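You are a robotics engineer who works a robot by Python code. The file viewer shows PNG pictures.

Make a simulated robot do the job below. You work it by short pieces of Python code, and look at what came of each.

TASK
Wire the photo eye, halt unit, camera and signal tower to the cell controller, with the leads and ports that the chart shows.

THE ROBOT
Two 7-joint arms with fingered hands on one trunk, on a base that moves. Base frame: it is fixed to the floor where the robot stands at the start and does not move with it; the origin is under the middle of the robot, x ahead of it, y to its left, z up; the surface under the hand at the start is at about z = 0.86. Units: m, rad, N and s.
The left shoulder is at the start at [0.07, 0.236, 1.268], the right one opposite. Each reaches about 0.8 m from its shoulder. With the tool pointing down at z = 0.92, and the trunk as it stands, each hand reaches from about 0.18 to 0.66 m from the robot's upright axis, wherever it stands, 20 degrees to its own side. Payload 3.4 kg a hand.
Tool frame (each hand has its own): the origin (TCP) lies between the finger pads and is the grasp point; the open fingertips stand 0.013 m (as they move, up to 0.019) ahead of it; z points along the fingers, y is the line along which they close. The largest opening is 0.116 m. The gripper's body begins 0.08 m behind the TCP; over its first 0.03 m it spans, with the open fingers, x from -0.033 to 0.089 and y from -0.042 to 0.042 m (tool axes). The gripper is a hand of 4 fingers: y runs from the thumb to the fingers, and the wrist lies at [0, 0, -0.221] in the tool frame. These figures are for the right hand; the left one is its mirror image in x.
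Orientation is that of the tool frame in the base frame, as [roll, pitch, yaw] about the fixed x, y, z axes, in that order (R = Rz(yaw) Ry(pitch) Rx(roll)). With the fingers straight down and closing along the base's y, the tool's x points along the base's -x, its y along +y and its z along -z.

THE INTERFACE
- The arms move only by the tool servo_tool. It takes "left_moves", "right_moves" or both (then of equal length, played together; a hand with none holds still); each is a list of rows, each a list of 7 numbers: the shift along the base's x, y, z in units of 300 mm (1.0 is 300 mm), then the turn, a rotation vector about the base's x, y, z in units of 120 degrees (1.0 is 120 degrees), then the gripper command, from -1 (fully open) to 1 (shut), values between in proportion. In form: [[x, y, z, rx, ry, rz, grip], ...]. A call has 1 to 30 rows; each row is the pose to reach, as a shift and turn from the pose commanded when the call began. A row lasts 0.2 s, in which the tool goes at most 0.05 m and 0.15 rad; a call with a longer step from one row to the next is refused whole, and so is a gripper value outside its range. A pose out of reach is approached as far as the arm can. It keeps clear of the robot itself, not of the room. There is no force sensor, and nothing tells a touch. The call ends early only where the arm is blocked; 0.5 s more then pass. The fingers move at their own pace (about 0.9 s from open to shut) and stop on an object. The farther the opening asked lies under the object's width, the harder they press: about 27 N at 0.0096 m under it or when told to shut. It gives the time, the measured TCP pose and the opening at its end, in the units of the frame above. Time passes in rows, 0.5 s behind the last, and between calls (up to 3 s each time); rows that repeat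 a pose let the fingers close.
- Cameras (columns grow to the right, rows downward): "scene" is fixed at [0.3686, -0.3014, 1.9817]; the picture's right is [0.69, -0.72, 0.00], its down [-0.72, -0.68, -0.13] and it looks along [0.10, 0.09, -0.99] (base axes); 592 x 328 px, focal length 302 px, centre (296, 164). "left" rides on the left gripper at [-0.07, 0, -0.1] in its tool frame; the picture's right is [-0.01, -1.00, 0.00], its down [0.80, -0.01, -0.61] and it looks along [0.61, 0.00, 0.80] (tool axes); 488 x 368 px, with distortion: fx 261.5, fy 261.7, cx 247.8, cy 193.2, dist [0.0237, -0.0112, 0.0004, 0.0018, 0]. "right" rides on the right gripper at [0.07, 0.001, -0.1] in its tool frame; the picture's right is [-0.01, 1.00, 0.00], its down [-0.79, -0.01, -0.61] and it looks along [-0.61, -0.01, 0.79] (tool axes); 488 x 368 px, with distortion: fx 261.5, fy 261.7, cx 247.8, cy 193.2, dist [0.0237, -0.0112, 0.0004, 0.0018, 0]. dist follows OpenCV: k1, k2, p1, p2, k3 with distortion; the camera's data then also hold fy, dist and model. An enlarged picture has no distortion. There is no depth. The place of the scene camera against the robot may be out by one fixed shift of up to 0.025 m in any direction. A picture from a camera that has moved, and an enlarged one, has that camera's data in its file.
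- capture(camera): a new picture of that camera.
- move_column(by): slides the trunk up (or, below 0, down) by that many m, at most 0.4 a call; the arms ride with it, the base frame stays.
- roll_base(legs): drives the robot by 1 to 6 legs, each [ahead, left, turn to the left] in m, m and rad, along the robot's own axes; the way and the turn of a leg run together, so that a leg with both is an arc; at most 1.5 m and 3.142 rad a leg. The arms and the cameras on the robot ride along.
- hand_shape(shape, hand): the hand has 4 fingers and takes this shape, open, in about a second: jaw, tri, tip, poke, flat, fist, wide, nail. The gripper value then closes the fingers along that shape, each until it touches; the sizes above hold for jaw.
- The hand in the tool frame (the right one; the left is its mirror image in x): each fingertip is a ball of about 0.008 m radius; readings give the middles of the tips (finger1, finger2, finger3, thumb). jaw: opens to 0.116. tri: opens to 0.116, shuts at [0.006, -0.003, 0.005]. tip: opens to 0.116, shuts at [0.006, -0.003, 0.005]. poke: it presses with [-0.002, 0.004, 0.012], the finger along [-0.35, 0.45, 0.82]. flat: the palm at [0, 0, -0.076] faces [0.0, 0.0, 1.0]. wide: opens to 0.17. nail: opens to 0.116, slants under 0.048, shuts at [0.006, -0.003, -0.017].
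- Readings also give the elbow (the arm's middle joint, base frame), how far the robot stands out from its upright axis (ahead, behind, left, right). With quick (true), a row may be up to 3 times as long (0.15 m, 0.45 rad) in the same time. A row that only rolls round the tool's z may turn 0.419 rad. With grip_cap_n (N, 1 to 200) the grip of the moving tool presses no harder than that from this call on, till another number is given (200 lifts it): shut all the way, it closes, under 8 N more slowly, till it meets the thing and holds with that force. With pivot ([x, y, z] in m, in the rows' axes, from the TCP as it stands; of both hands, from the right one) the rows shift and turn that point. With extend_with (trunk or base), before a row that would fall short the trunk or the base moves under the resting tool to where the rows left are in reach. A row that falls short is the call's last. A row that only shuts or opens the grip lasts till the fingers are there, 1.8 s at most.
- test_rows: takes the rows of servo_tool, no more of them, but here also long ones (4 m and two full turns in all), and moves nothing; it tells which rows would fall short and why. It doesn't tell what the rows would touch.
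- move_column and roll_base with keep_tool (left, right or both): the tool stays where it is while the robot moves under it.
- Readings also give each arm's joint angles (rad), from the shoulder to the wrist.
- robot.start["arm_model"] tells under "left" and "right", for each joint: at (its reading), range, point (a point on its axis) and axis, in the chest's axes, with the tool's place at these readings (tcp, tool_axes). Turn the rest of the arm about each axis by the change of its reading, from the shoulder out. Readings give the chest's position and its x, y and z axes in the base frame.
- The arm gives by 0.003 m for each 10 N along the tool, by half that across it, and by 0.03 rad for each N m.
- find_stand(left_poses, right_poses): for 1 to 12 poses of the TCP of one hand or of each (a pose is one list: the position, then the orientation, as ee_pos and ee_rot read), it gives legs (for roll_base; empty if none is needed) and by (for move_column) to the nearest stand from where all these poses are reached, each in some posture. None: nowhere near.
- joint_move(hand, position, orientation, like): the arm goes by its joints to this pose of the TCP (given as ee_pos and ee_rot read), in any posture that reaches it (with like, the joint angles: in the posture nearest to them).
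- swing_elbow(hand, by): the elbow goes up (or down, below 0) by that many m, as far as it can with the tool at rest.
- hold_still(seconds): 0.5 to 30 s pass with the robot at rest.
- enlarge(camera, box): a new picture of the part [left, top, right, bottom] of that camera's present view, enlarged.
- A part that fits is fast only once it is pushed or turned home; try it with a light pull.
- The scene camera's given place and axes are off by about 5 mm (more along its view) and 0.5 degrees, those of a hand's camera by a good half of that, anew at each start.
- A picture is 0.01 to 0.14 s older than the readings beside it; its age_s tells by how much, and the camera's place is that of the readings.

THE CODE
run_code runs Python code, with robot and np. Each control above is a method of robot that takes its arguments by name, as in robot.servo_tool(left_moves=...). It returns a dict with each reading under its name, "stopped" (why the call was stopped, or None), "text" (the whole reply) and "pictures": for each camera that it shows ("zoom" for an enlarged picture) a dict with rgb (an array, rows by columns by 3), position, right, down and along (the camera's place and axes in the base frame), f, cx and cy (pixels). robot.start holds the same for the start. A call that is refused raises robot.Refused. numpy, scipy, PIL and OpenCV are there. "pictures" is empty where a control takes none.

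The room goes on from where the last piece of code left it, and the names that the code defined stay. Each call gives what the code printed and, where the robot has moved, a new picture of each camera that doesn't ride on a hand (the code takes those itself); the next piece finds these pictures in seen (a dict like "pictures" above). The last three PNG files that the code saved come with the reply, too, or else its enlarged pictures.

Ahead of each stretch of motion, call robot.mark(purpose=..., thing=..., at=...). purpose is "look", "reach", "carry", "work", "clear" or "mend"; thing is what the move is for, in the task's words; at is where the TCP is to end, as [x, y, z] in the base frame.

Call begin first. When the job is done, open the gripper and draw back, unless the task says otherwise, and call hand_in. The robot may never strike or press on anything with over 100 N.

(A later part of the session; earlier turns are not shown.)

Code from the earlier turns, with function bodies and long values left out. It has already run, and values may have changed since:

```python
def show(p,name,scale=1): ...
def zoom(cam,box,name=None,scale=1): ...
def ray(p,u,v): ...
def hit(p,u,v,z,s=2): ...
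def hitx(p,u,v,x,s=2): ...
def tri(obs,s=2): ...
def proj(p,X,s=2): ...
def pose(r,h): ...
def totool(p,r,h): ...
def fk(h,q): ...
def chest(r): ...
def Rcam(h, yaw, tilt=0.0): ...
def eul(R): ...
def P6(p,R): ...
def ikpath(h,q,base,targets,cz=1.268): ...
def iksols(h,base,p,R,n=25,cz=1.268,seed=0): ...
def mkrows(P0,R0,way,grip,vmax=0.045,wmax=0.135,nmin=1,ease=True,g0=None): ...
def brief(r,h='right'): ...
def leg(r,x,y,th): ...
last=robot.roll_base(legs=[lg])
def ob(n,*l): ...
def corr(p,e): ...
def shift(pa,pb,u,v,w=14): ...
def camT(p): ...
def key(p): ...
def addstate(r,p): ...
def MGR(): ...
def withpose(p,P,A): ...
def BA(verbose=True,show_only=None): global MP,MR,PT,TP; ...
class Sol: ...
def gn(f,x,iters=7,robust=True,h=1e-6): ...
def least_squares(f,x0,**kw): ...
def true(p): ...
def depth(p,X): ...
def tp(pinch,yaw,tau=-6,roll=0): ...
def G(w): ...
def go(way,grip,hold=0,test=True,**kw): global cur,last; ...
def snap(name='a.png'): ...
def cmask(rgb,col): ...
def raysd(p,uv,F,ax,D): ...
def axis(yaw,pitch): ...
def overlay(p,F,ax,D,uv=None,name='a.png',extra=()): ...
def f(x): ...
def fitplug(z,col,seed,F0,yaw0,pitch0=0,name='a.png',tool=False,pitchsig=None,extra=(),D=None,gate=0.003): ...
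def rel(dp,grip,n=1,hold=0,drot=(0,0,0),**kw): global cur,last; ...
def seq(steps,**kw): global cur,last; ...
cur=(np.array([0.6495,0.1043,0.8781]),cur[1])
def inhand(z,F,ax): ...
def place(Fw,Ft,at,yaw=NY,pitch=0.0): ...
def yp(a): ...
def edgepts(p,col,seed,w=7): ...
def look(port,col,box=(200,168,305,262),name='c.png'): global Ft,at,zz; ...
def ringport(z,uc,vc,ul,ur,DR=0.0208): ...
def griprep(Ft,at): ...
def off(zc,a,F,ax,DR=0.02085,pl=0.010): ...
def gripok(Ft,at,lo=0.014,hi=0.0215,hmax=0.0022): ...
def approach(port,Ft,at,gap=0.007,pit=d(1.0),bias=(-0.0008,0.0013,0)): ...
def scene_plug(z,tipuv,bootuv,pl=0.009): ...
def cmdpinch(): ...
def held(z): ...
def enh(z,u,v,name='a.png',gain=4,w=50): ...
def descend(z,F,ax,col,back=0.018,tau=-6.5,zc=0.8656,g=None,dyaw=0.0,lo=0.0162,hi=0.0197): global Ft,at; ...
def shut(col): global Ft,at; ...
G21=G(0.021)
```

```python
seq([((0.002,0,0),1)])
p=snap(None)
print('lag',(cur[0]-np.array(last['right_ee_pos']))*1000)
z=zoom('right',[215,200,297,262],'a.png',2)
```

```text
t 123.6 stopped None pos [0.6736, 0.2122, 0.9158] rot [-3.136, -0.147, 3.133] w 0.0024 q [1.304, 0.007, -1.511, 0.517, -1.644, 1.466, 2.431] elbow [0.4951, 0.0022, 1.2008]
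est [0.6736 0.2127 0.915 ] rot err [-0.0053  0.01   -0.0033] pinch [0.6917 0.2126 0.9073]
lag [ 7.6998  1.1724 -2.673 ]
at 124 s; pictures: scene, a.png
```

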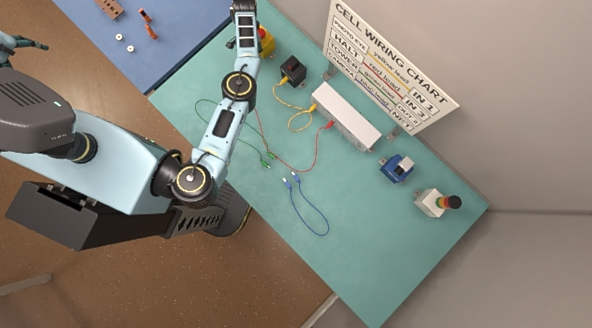

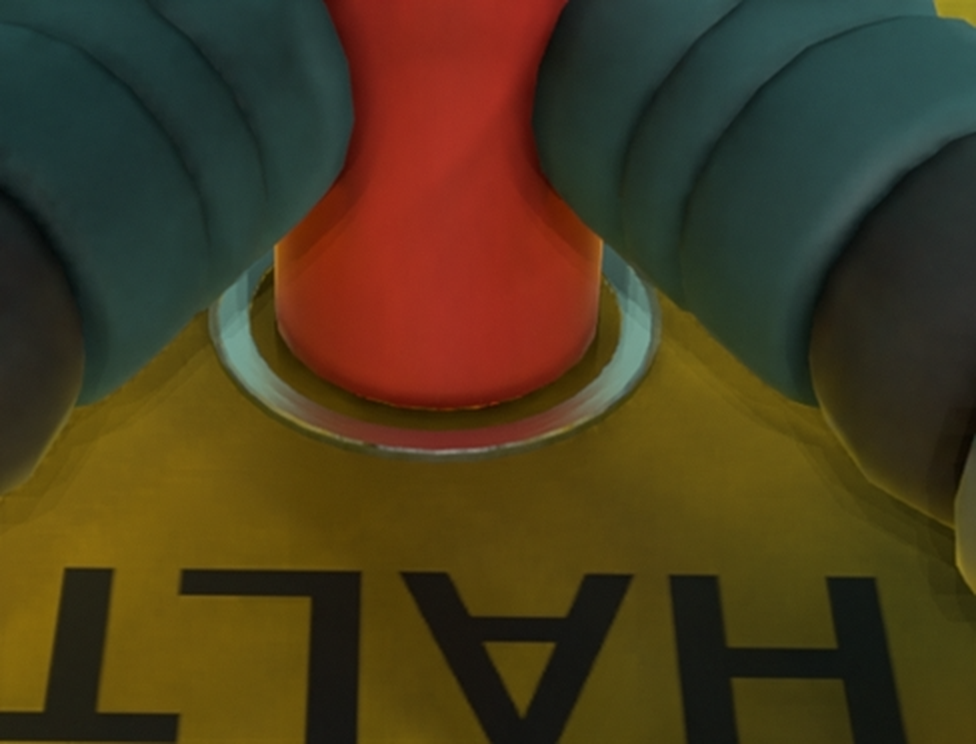

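```python
seq([((-0.004,0,0.0003),1),((-0.008,0.0001,0.0006),1),((-0.0118,0.0002,0.0008),1)])
p=snap(None)
print('lag',(cur[0]-np.array(last['right_ee_pos']))*1000)
z=zoom('right',[215,200,297,262],'a.png',2)
zs=zoom('scene',[180,80,360,250],'b.png',2)
```

```text
t 124.7 stopped None pos [0.6703, 0.213, 0.9143] rot [-3.137, -0.135, 3.134] w 0.0024 q [1.302, 0.087, -1.518, 0.682, -1.656, 1.461, 2.519] elbow [0.5052, -0.0155, 1.1944]
est [0.6708 0.2125 0.9146] rot err [-0.0047 -0.0006 -0.0037] pinch [0.689  0.2123 0.9071]
lag [-0.8002  0.5724 -0.373 ]
at 125 s; pictures: scene, a.png, b.png
```

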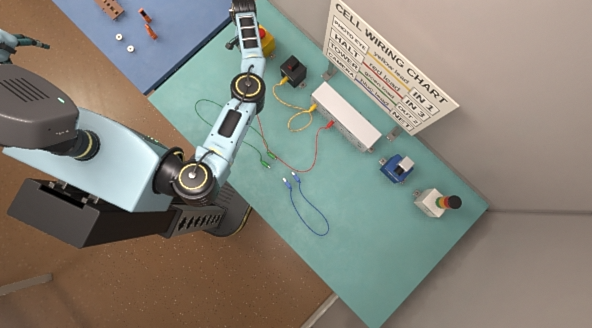

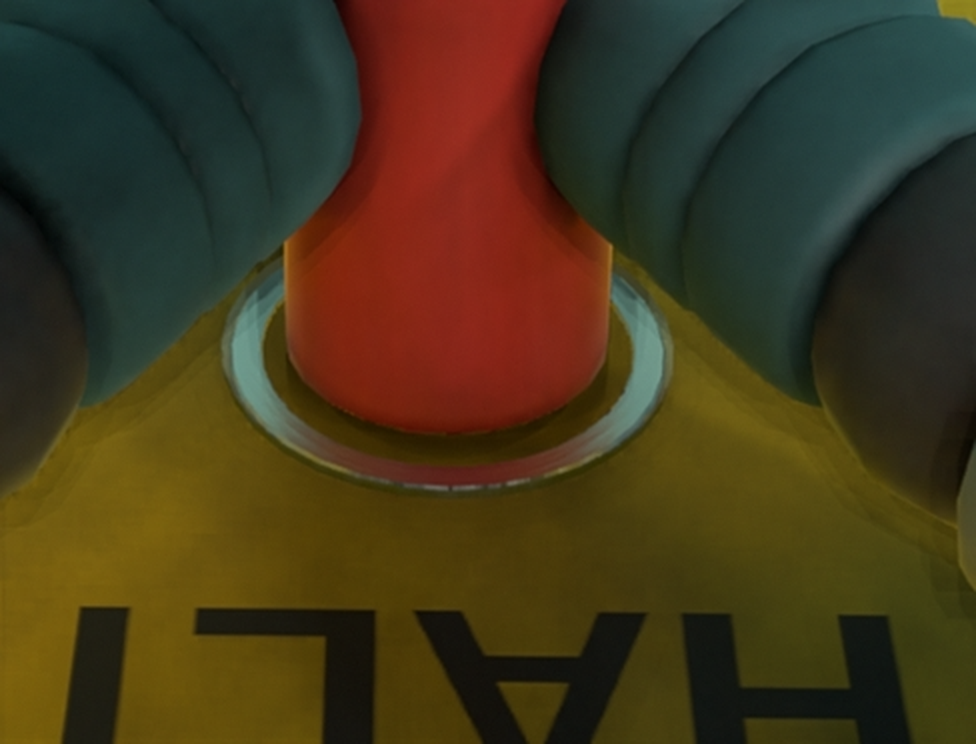

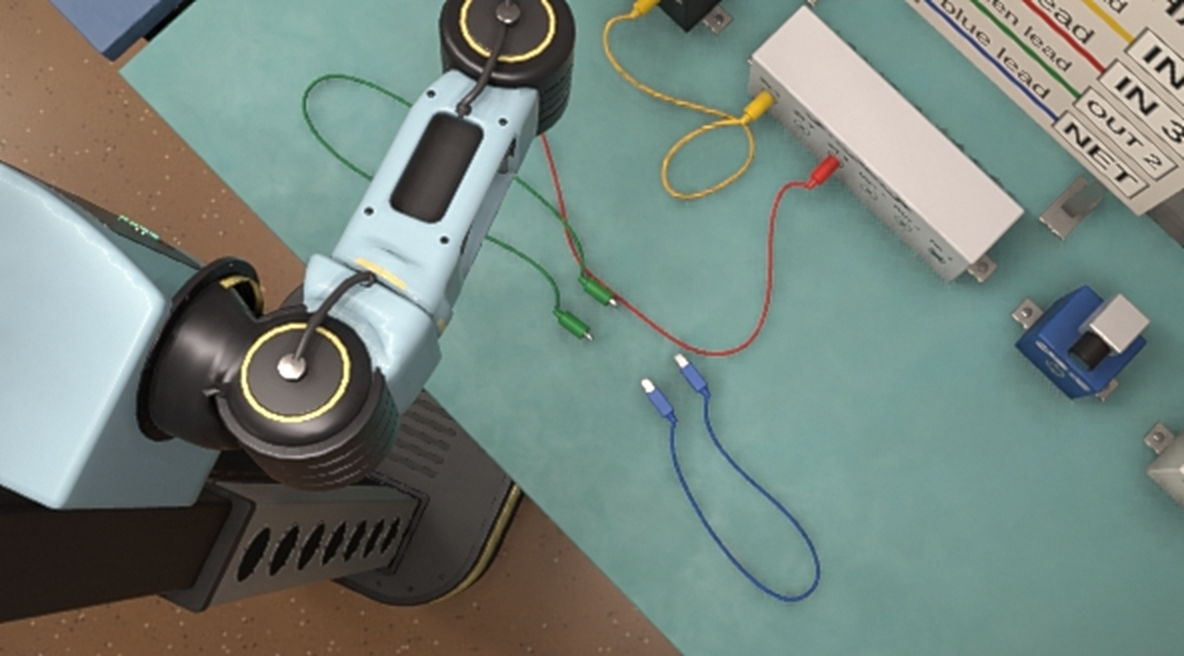

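```python
seq([((-0.0023,0,0),1)])
p=snap(None)
print('lag',(cur[0]-np.array(last['right_ee_pos']))*1000)
z=zoom('right',[215,200,297,262],'a.png',2)
```

```text
t 125.2 stopped None pos [0.6713, 0.2104, 0.9133] rot [-3.139, -0.132, 3.134] w 0.0024 q [1.302, 0.099, -1.52, 0.709, -1.66, 1.459, 2.532] elbow [0.5063, -0.0191, 1.1982]
est [0.6708 0.211  0.9132] rot err [-0.0036 -0.0035 -0.0018] pinch [0.689  0.2109 0.9057]
lag [-4.1002  3.1724  0.627 ]
at 125 s; pictures: scene, a.png
```

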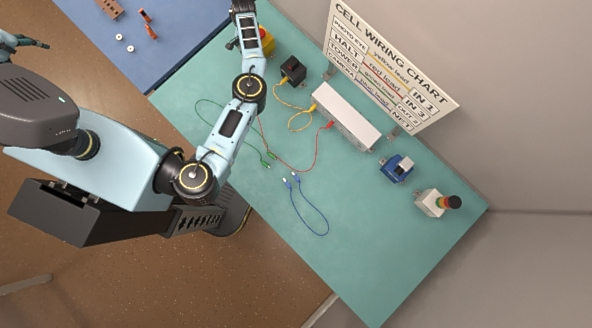

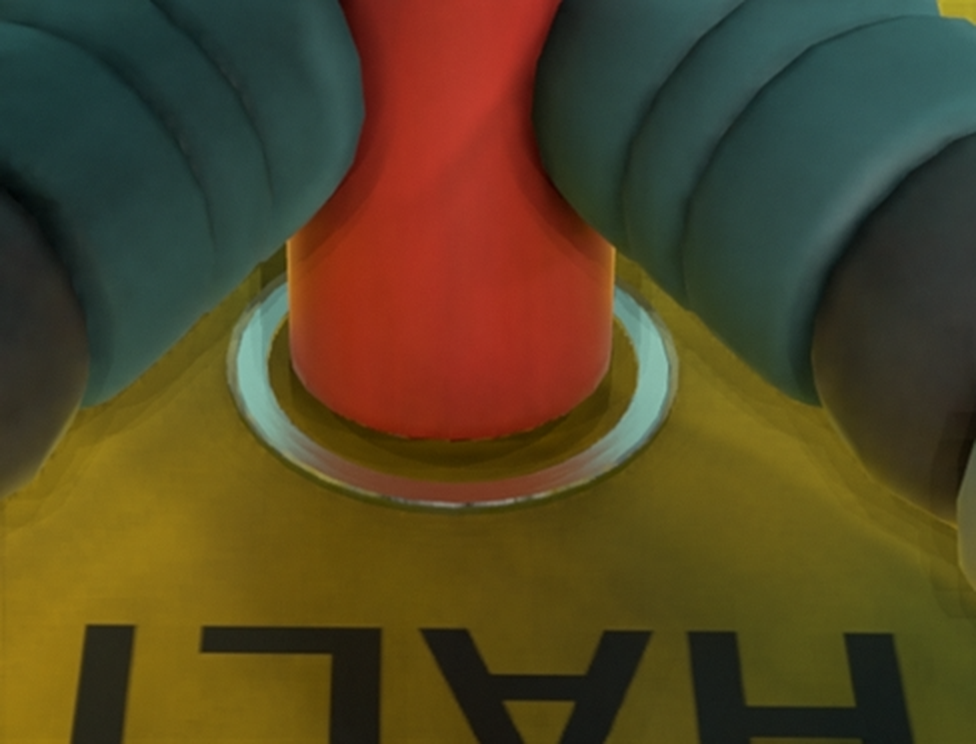

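```python
seq([((0.004,0,-0.0003),1),((0.008,-0.0001,-0.0006),1),((0.012,-0.0002,-0.0008),1),((0.0150,-0.0003,-0.0008),1)])
p=snap(None)
print('lag',(cur[0]-np.array(last['right_ee_pos']))*1000)
z=zoom('right',[215,200,297,262],'a.png',2)
```

```text
t 126.5 stopped None pos [0.6734, 0.2137, 0.915] rot [-3.136, -0.146, 3.133] w 0.0024 q [1.306, -0.003, -1.51, 0.494, -1.641, 1.468, 2.419] elbow [0.4958, 0.0097, 1.1996]
est [0.6734 0.2133 0.9149] rot err [-0.0051  0.0098 -0.0033] pinch [0.6914 0.2131 0.9072]
lag [ 8.7998 -0.4276 -1.873 ]
at 127 s; pictures: scene, a.png
```

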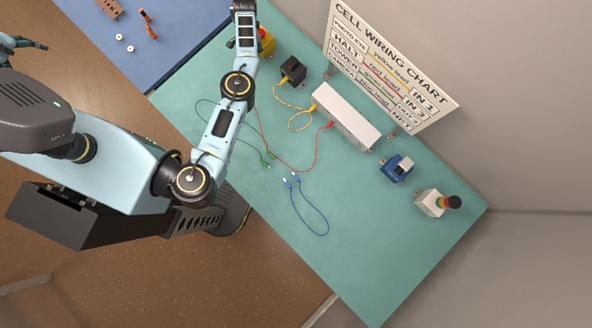

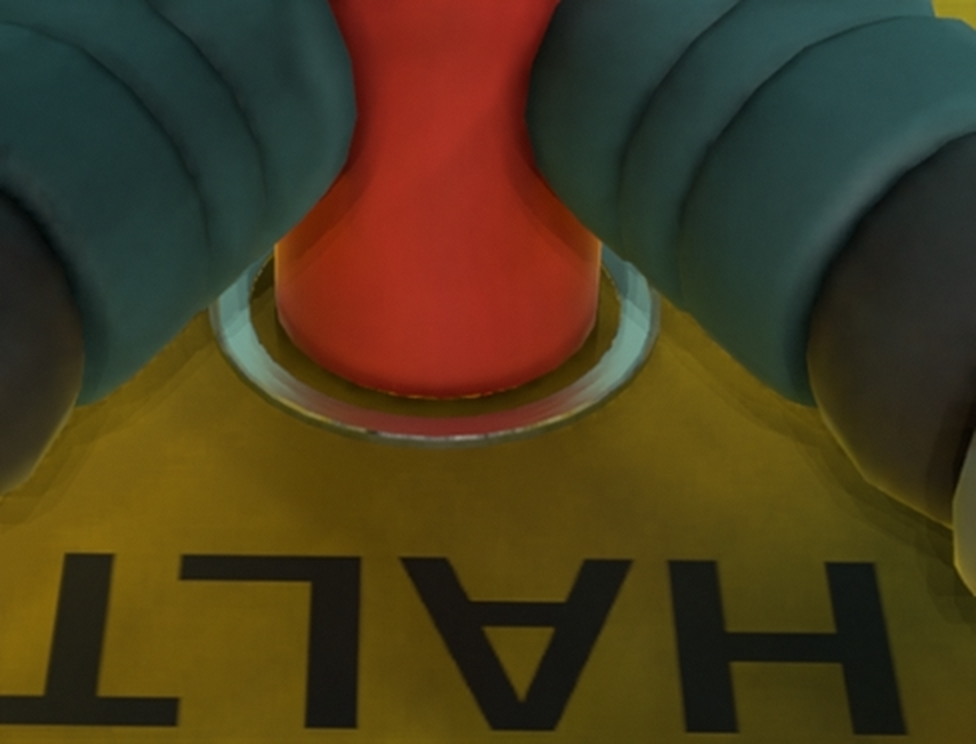

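```python
seq([((-0.004,0,0.0003),1),((-0.008,0.0001,0.0006),1),((-0.0127,0.0002,0.0008),1)])
p=snap(None)
print('lag',(cur[0]-np.array(last['right_ee_pos']))*1000)
z=zoom('right',[215,200,297,262],'a.png',2)
```

```text
t 127.8 stopped None pos [0.673, 0.214, 0.9195] rot [-3.14, -0.125, 3.132] w 0.0022 q [1.309, 0.089, -1.518, 0.688, -1.66, 1.461, 2.525] elbow [0.5042, -0.0156, 1.1994]
est [0.6726 0.2138 0.9184] rot err [-0.003  -0.0109 -0.0045] pinch [0.6909 0.2136 0.911 ]
lag [-3.5002 -0.5276 -5.573 ]
at 128 s; pictures: scene, a.png
```

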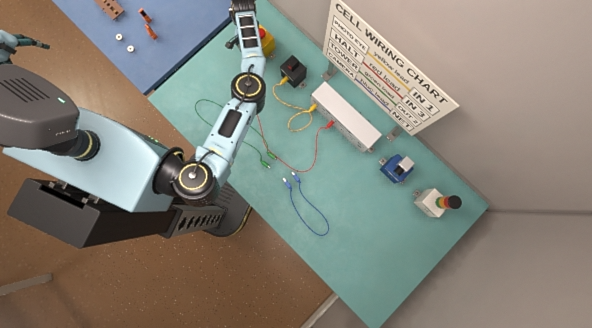

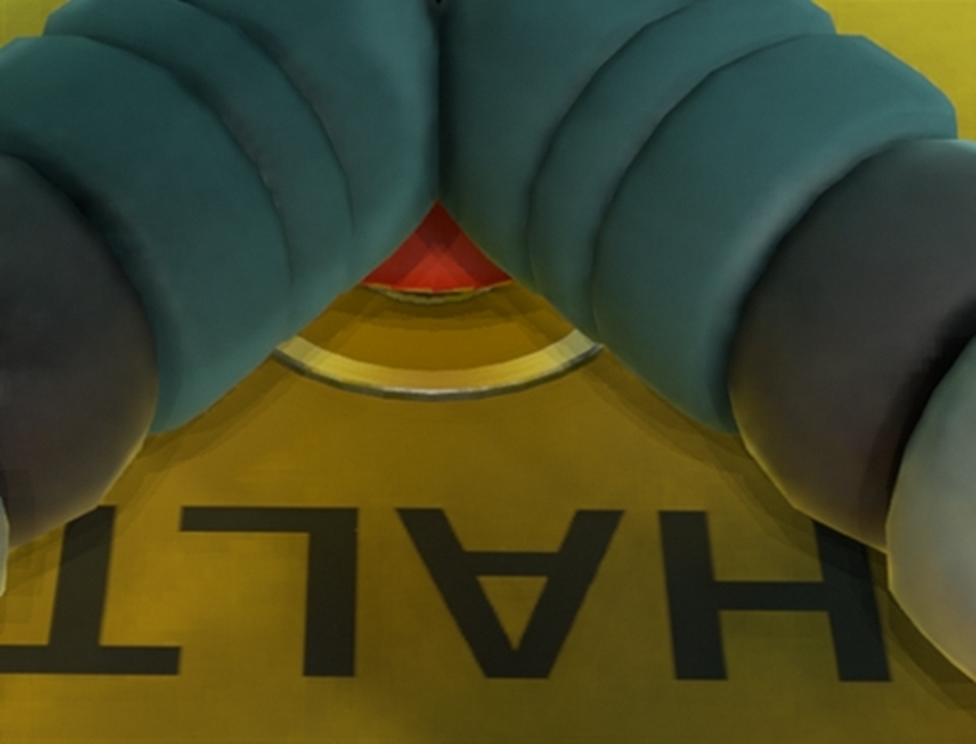

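```python
p=snap('a.png')
z=zoom('right',[195,150,317,260],'b.png',2)
zs=zoom('scene',[230,15,330,70],'c.png',2)
print(last['right_fingertips'])
```

```text
est [0.6726 0.2138 0.9184] rot err [-0.003  -0.0109 -0.0045] pinch [0.6909 0.2136 0.911 ]
[[0.019, 0.0063, 0.0039], [-0.019, 0.0072, 0.0022], [-0.0195, -0.0066, 0.0024], [0.0191, -0.0039, 0.003]]
at 128 s; pictures: a.png, b.png, c.png
```

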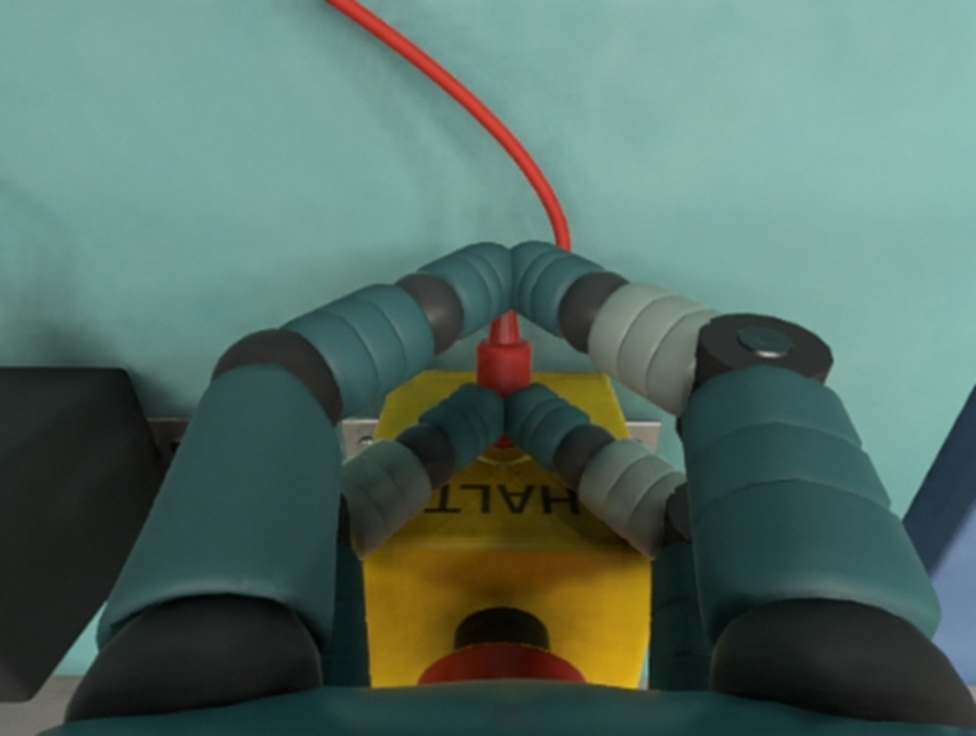

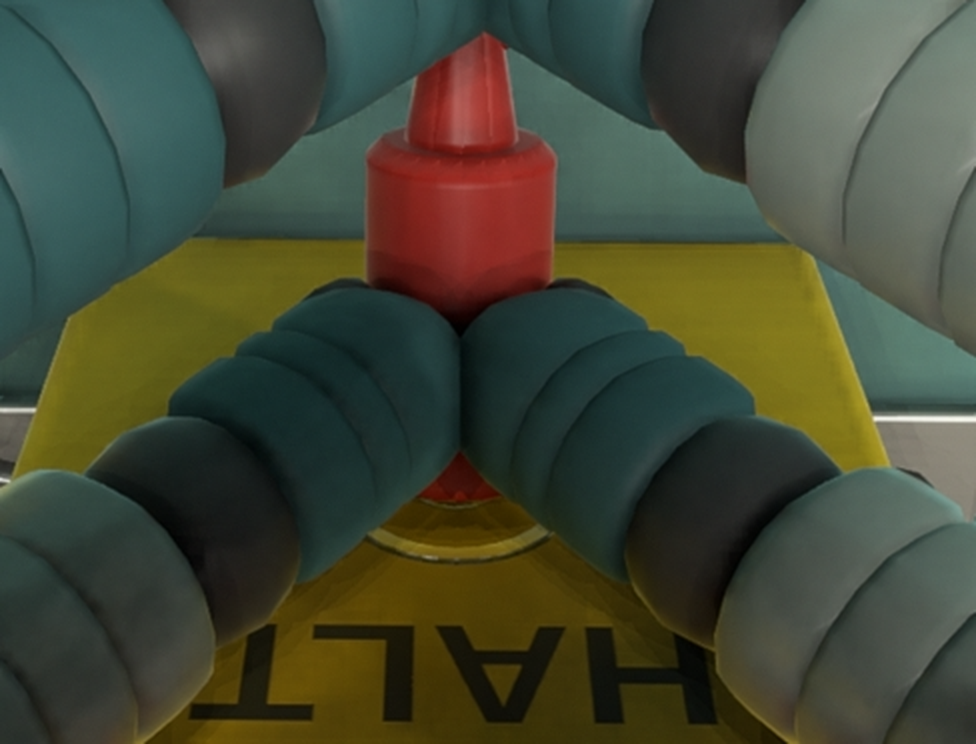

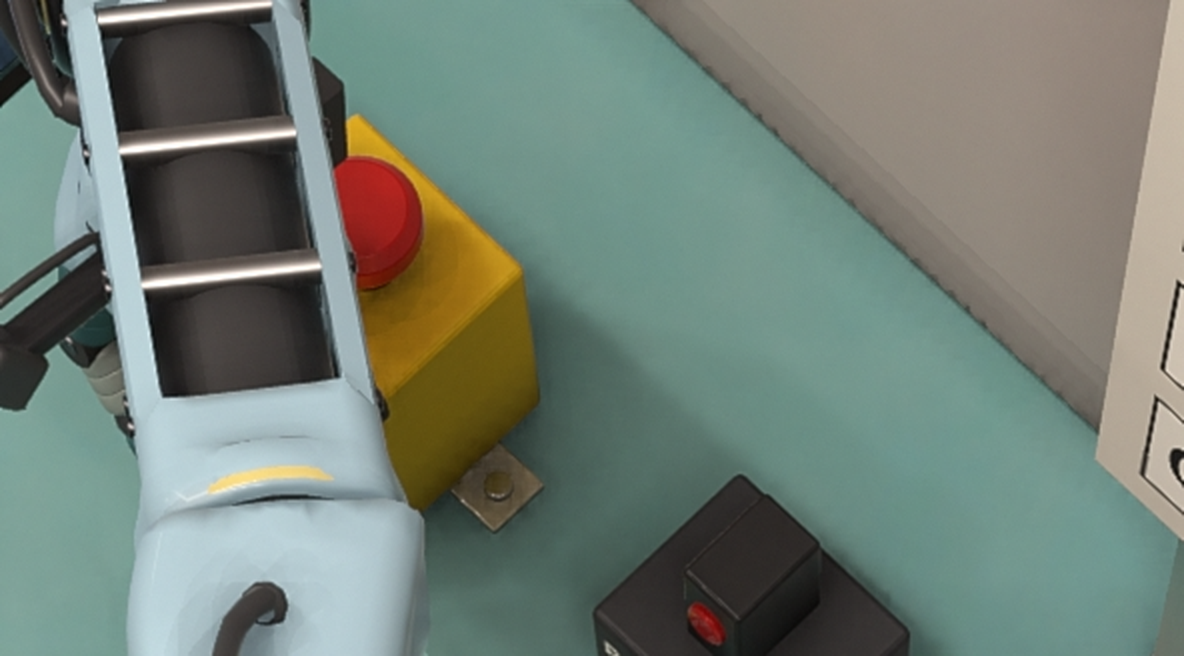

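```python
robot.mark(purpose='mend',thing='red plug at the halt unit port',at=[0.671,0.2135,0.915])
seq([((0.002,0,0.002),G21),((0.002,0,0.002),G21)])
p=snap('a.png')
z=zoom('right',[215,200,297,262],'b.png',2)
z2=zoom('right',[195,150,317,260],'c.png',2)
```

```text
t 128.8 stopped None pos [0.6711, 0.2119, 0.9168] rot [-3.136, -0.14, 3.133] w 0.0226 q [1.307, 0.084, -1.515, 0.672, -1.651, 1.468, 2.512] elbow [0.5045, -0.0178, 1.1974]
est [0.6706 0.2117 0.9166] rot err [-0.0047  0.0042 -0.0023] pinch [0.6887 0.2116 0.909 ]
at 129 s; pictures: scene, a.png, b.png, c.png
```

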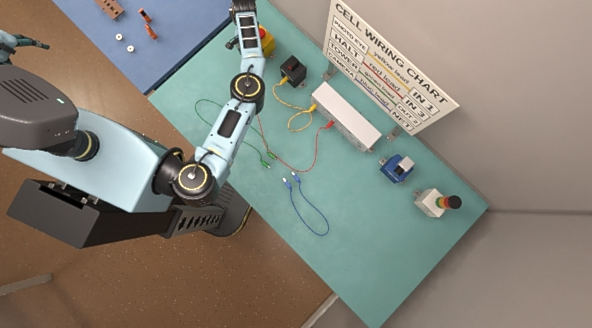

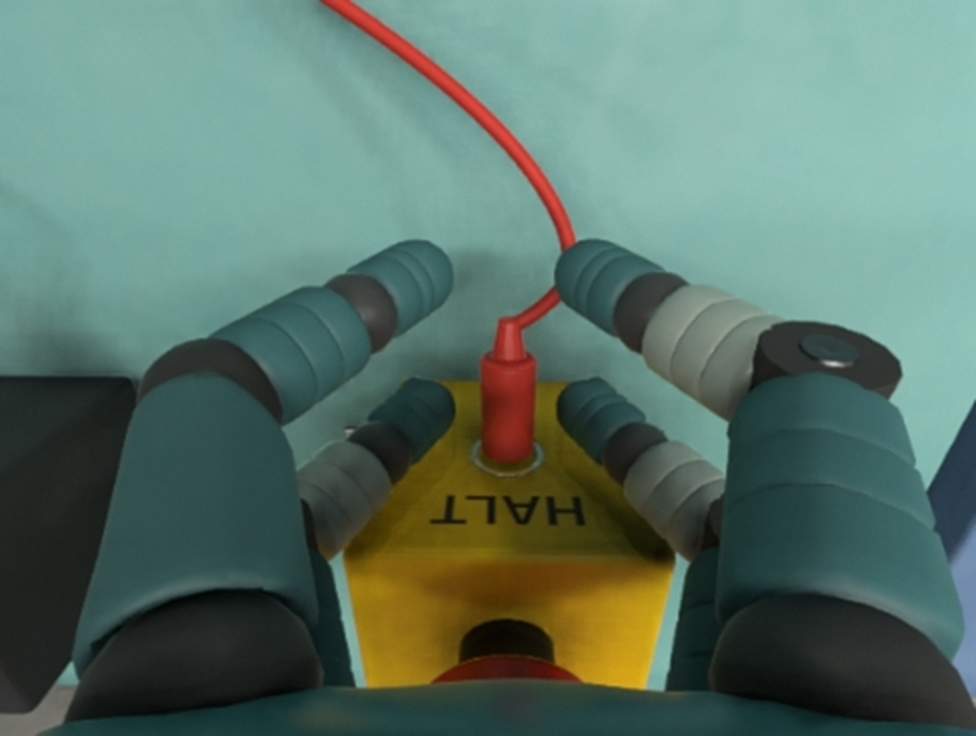

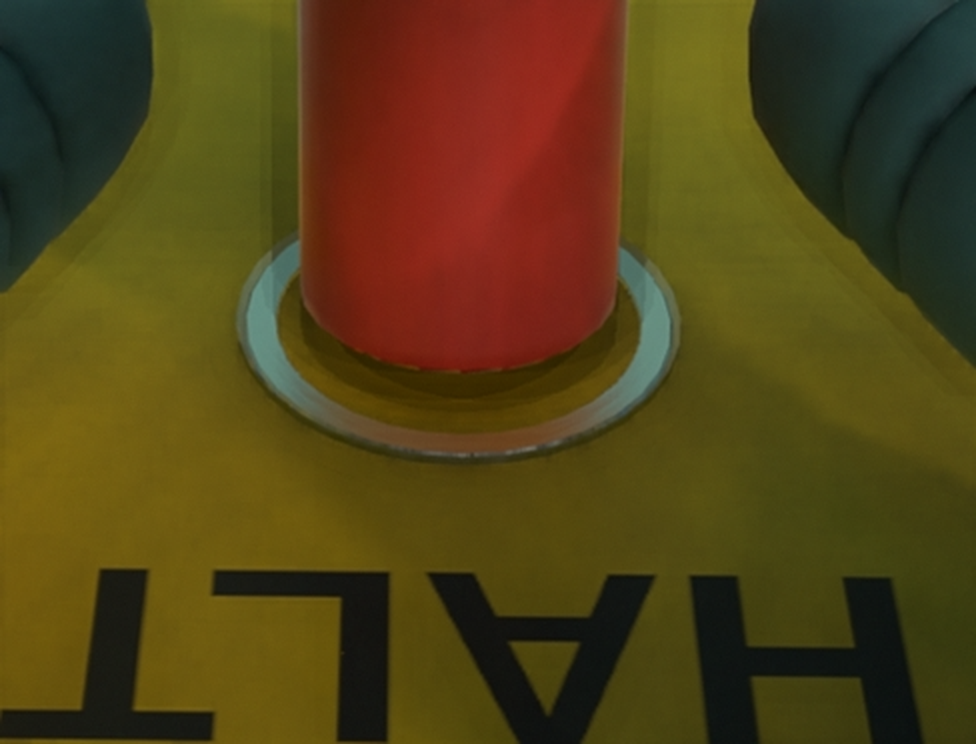

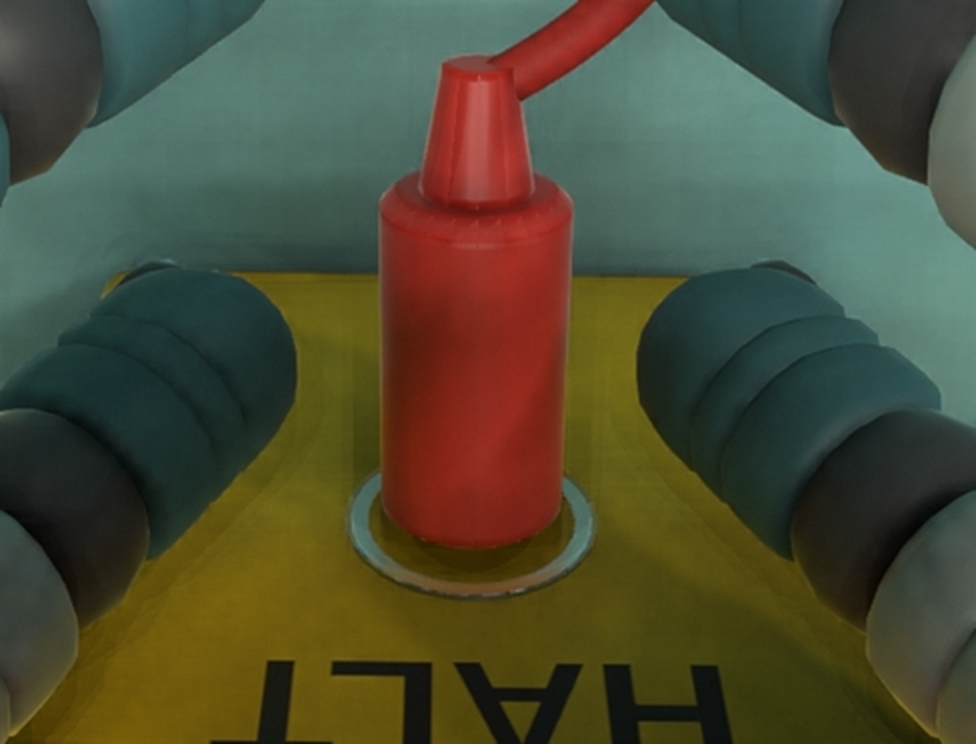

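```python
robot.mark(purpose='mend',thing='red plug at the halt unit port',at=[0.669,0.214,0.911])
seq([((-0.0025,0.0005,-0.0048),G21)])
p=snap(None)
z2=zoom('right',[195,150,317,260],'c.png',2)
```

```text
t 129.7 stopped None pos [0.669, 0.213, 0.9115] rot [-3.136, -0.138, 3.133] w 0.0217 q [1.297, 0.08, -1.52, 0.674, -1.655, 1.459, 2.515] elbow [0.5021, -0.0175, 1.1966]
est [0.6681 0.2123 0.9115] rot err [-0.0057  0.0018 -0.0036] pinch [0.6863 0.2121 0.9039]
at 130 s; pictures: scene, c.png
```

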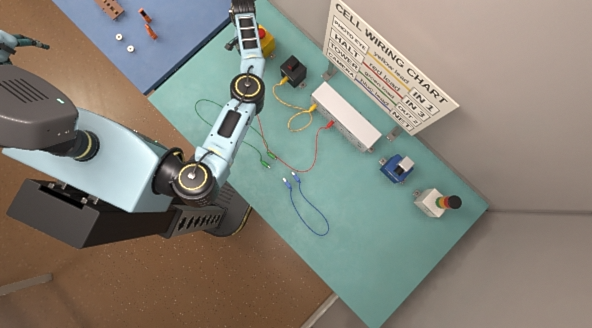

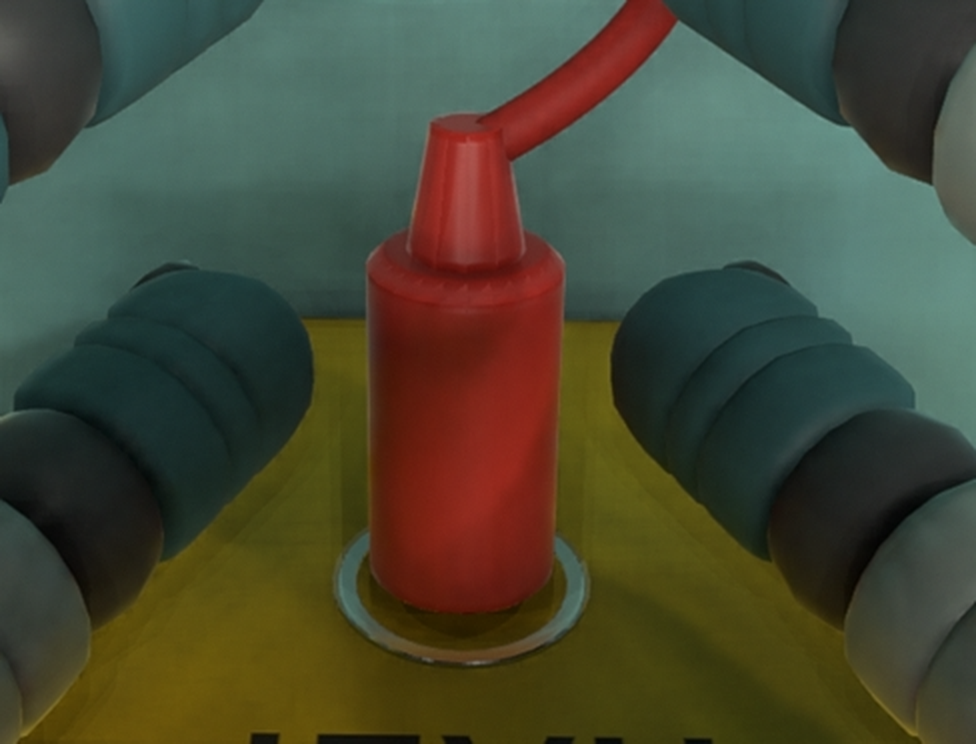

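```python
seq([((0.0008,0,0),1)]*4)
p=snap(None)
print(last['right_fingertips'])
z=zoom('right',[215,200,297,262],'b.png',2)
```

```text
t 131.4 stopped None pos [0.6689, 0.2129, 0.9105] rot [-3.136, -0.14, 3.133] w 0.0037 q [1.299, 0.077, -1.518, 0.663, -1.653, 1.459, 2.51] elbow [0.5047, -0.0129, 1.1996]
est [0.6691 0.2122 0.9111] rot err [-0.0057  0.004  -0.0029] pinch [0.6872 0.212  0.9035]
[[0.0185, 0.0061, 0.0033], [-0.019, 0.0119, 0.0043], [-0.0195, -0.0121, 0.0037], [0.0188, -0.0047, 0.0029]]
at 131 s; pictures: scene, b.png
```

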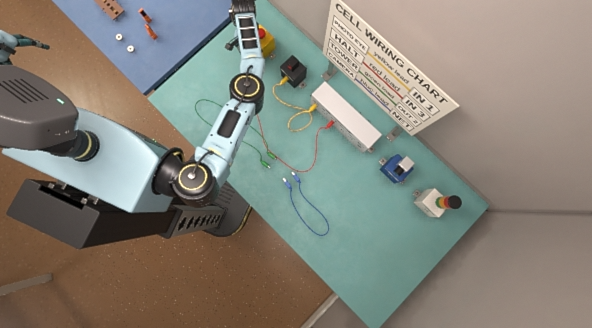

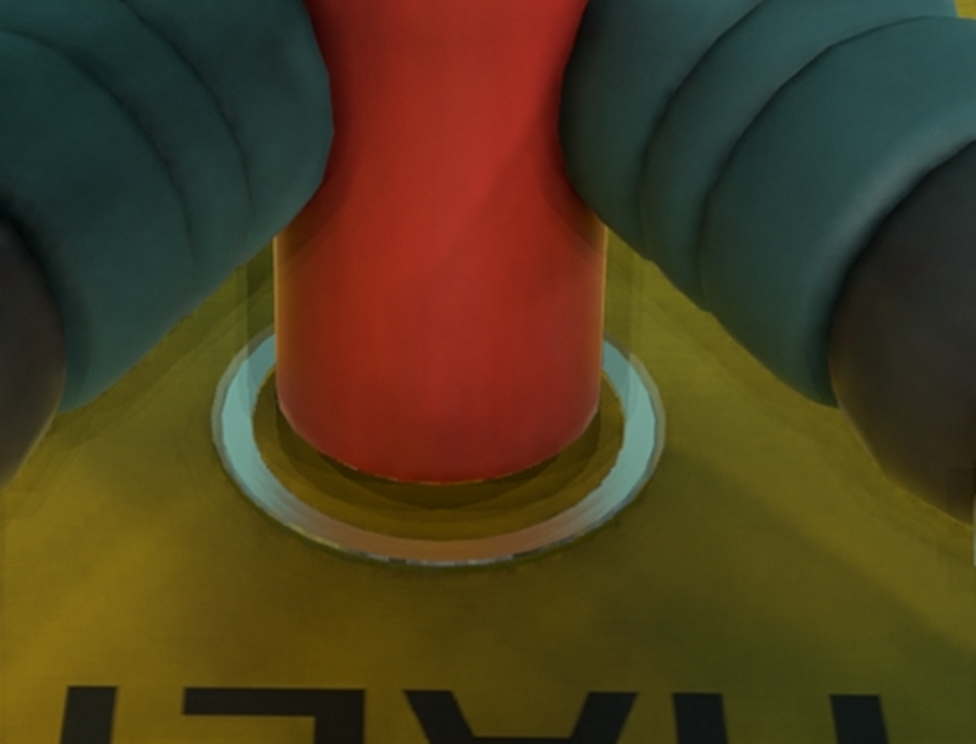

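```python
robot.mark(purpose='work',thing='red plug into the halt unit port',at=[0.674,0.213,0.912])
seq([((0.003,0,0.0003),1),((0.006,-0.0001,0.0004),1),((0.009,-0.0002,0.0004),1),((0.0125,-0.0003,0.0004),1)])
p=snap(None)
print('lag',(cur[0]-np.array(last['right_ee_pos']))*1000,last['right_fingertips'])
z=zoom('right',[215,200,297,262],'a.png',2)
```

```text
t 132.8 stopped None pos [0.6721, 0.2131, 0.914] rot [-3.137, -0.148, 3.134] w 0.0036 q [1.302, 0.002, -1.511, 0.503, -1.641, 1.464, 2.424] elbow [0.4937, 0.0093, 1.1983]
est [0.6719 0.2127 0.9131] rot err [-0.0046  0.0115 -0.0028] pinch [0.6899 0.2125 0.9054]
lag [10.1998  0.5724 -2.473 ] [[0.0185, 0.0061, 0.0033], [-0.019, 0.0119, 0.0043], [-0.0192, -0.0118, 0.0042], [0.0188, -0.0047, 0.0029]]
at 133 s; pictures: scene, a.png
```

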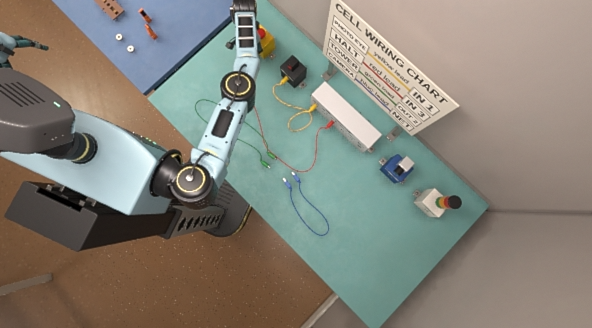

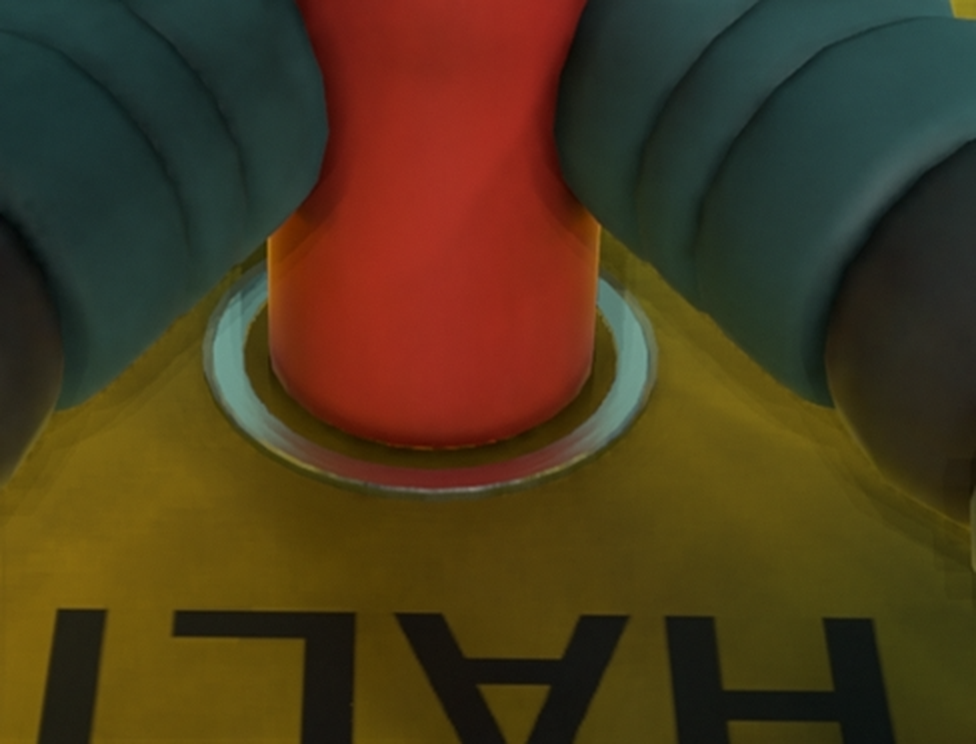

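```python
seq([((-0.004,0,0.0003),1),((-0.008,0.0001,0.0006),1),((-0.0127,0.0002,0.0009),1)])
p=snap(None)
print('lag',(cur[0]-np.array(last['right_ee_pos']))*1000,last['right_fingertips'])
z=zoom('right',[215,200,297,262],'a.png',2)
```

```text
t 133.9 stopped None pos [0.6709, 0.2126, 0.9128] rot [-3.136, -0.135, 3.13] w 0.0036 q [1.3, 0.073, -1.518, 0.658, -1.653, 1.459, 2.51] elbow [0.5068, -0.014, 1.1962]
est [0.6703 0.2126 0.9126] rot err [-0.0058  0.0009 -0.0055] pinch [0.6884 0.2124 0.9051]
lag [-1.3002  1.2724 -0.373 ] [[0.0185, 0.0061, 0.0033], [-0.019, 0.0119, 0.0043], [-0.0192, -0.0118, 0.0042], [0.0188, -0.0047, 0.0029]]
at 134 s; pictures: scene, a.png
```

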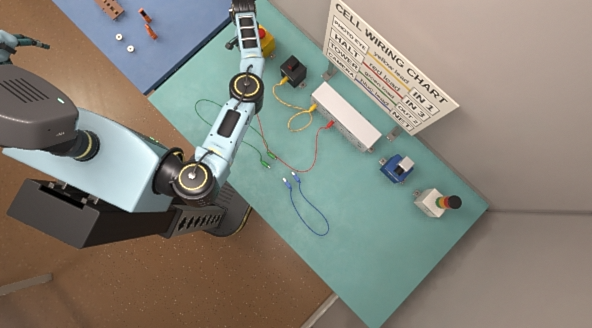

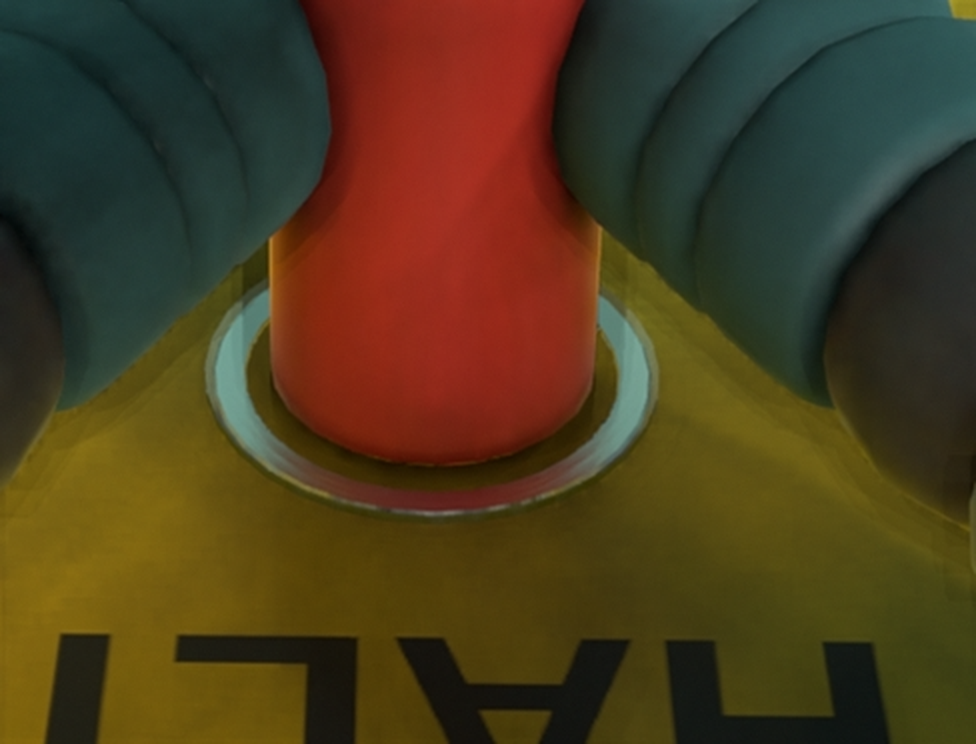

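```python
robot.mark(purpose='clear',thing='red plug at the halt unit',at=[0.66,0.213,0.95])
seq([((0.002,0,0),G21),((0.002,0,0),G21),((0.002,0,0.003),G21)])
p=snap(None)
z=zoom('right',[215,200,297,262],'a.png',2)
z2=zoom('right',[195,150,317,260],'c.png',2)
```

```text
t 135.0 stopped None pos [0.672, 0.2129, 0.915] rot [-3.137, -0.136, 3.132] w 0.0211 q [1.306, 0.07, -1.517, 0.649, -1.651, 1.464, 2.501] elbow [0.5017, -0.0124, 1.1984]
est [0.6719 0.2125 0.9153] rot err [-0.004   0.0012 -0.0033] pinch [0.6901 0.2123 0.9078]
at 135 s; pictures: scene, a.png, c.png
```

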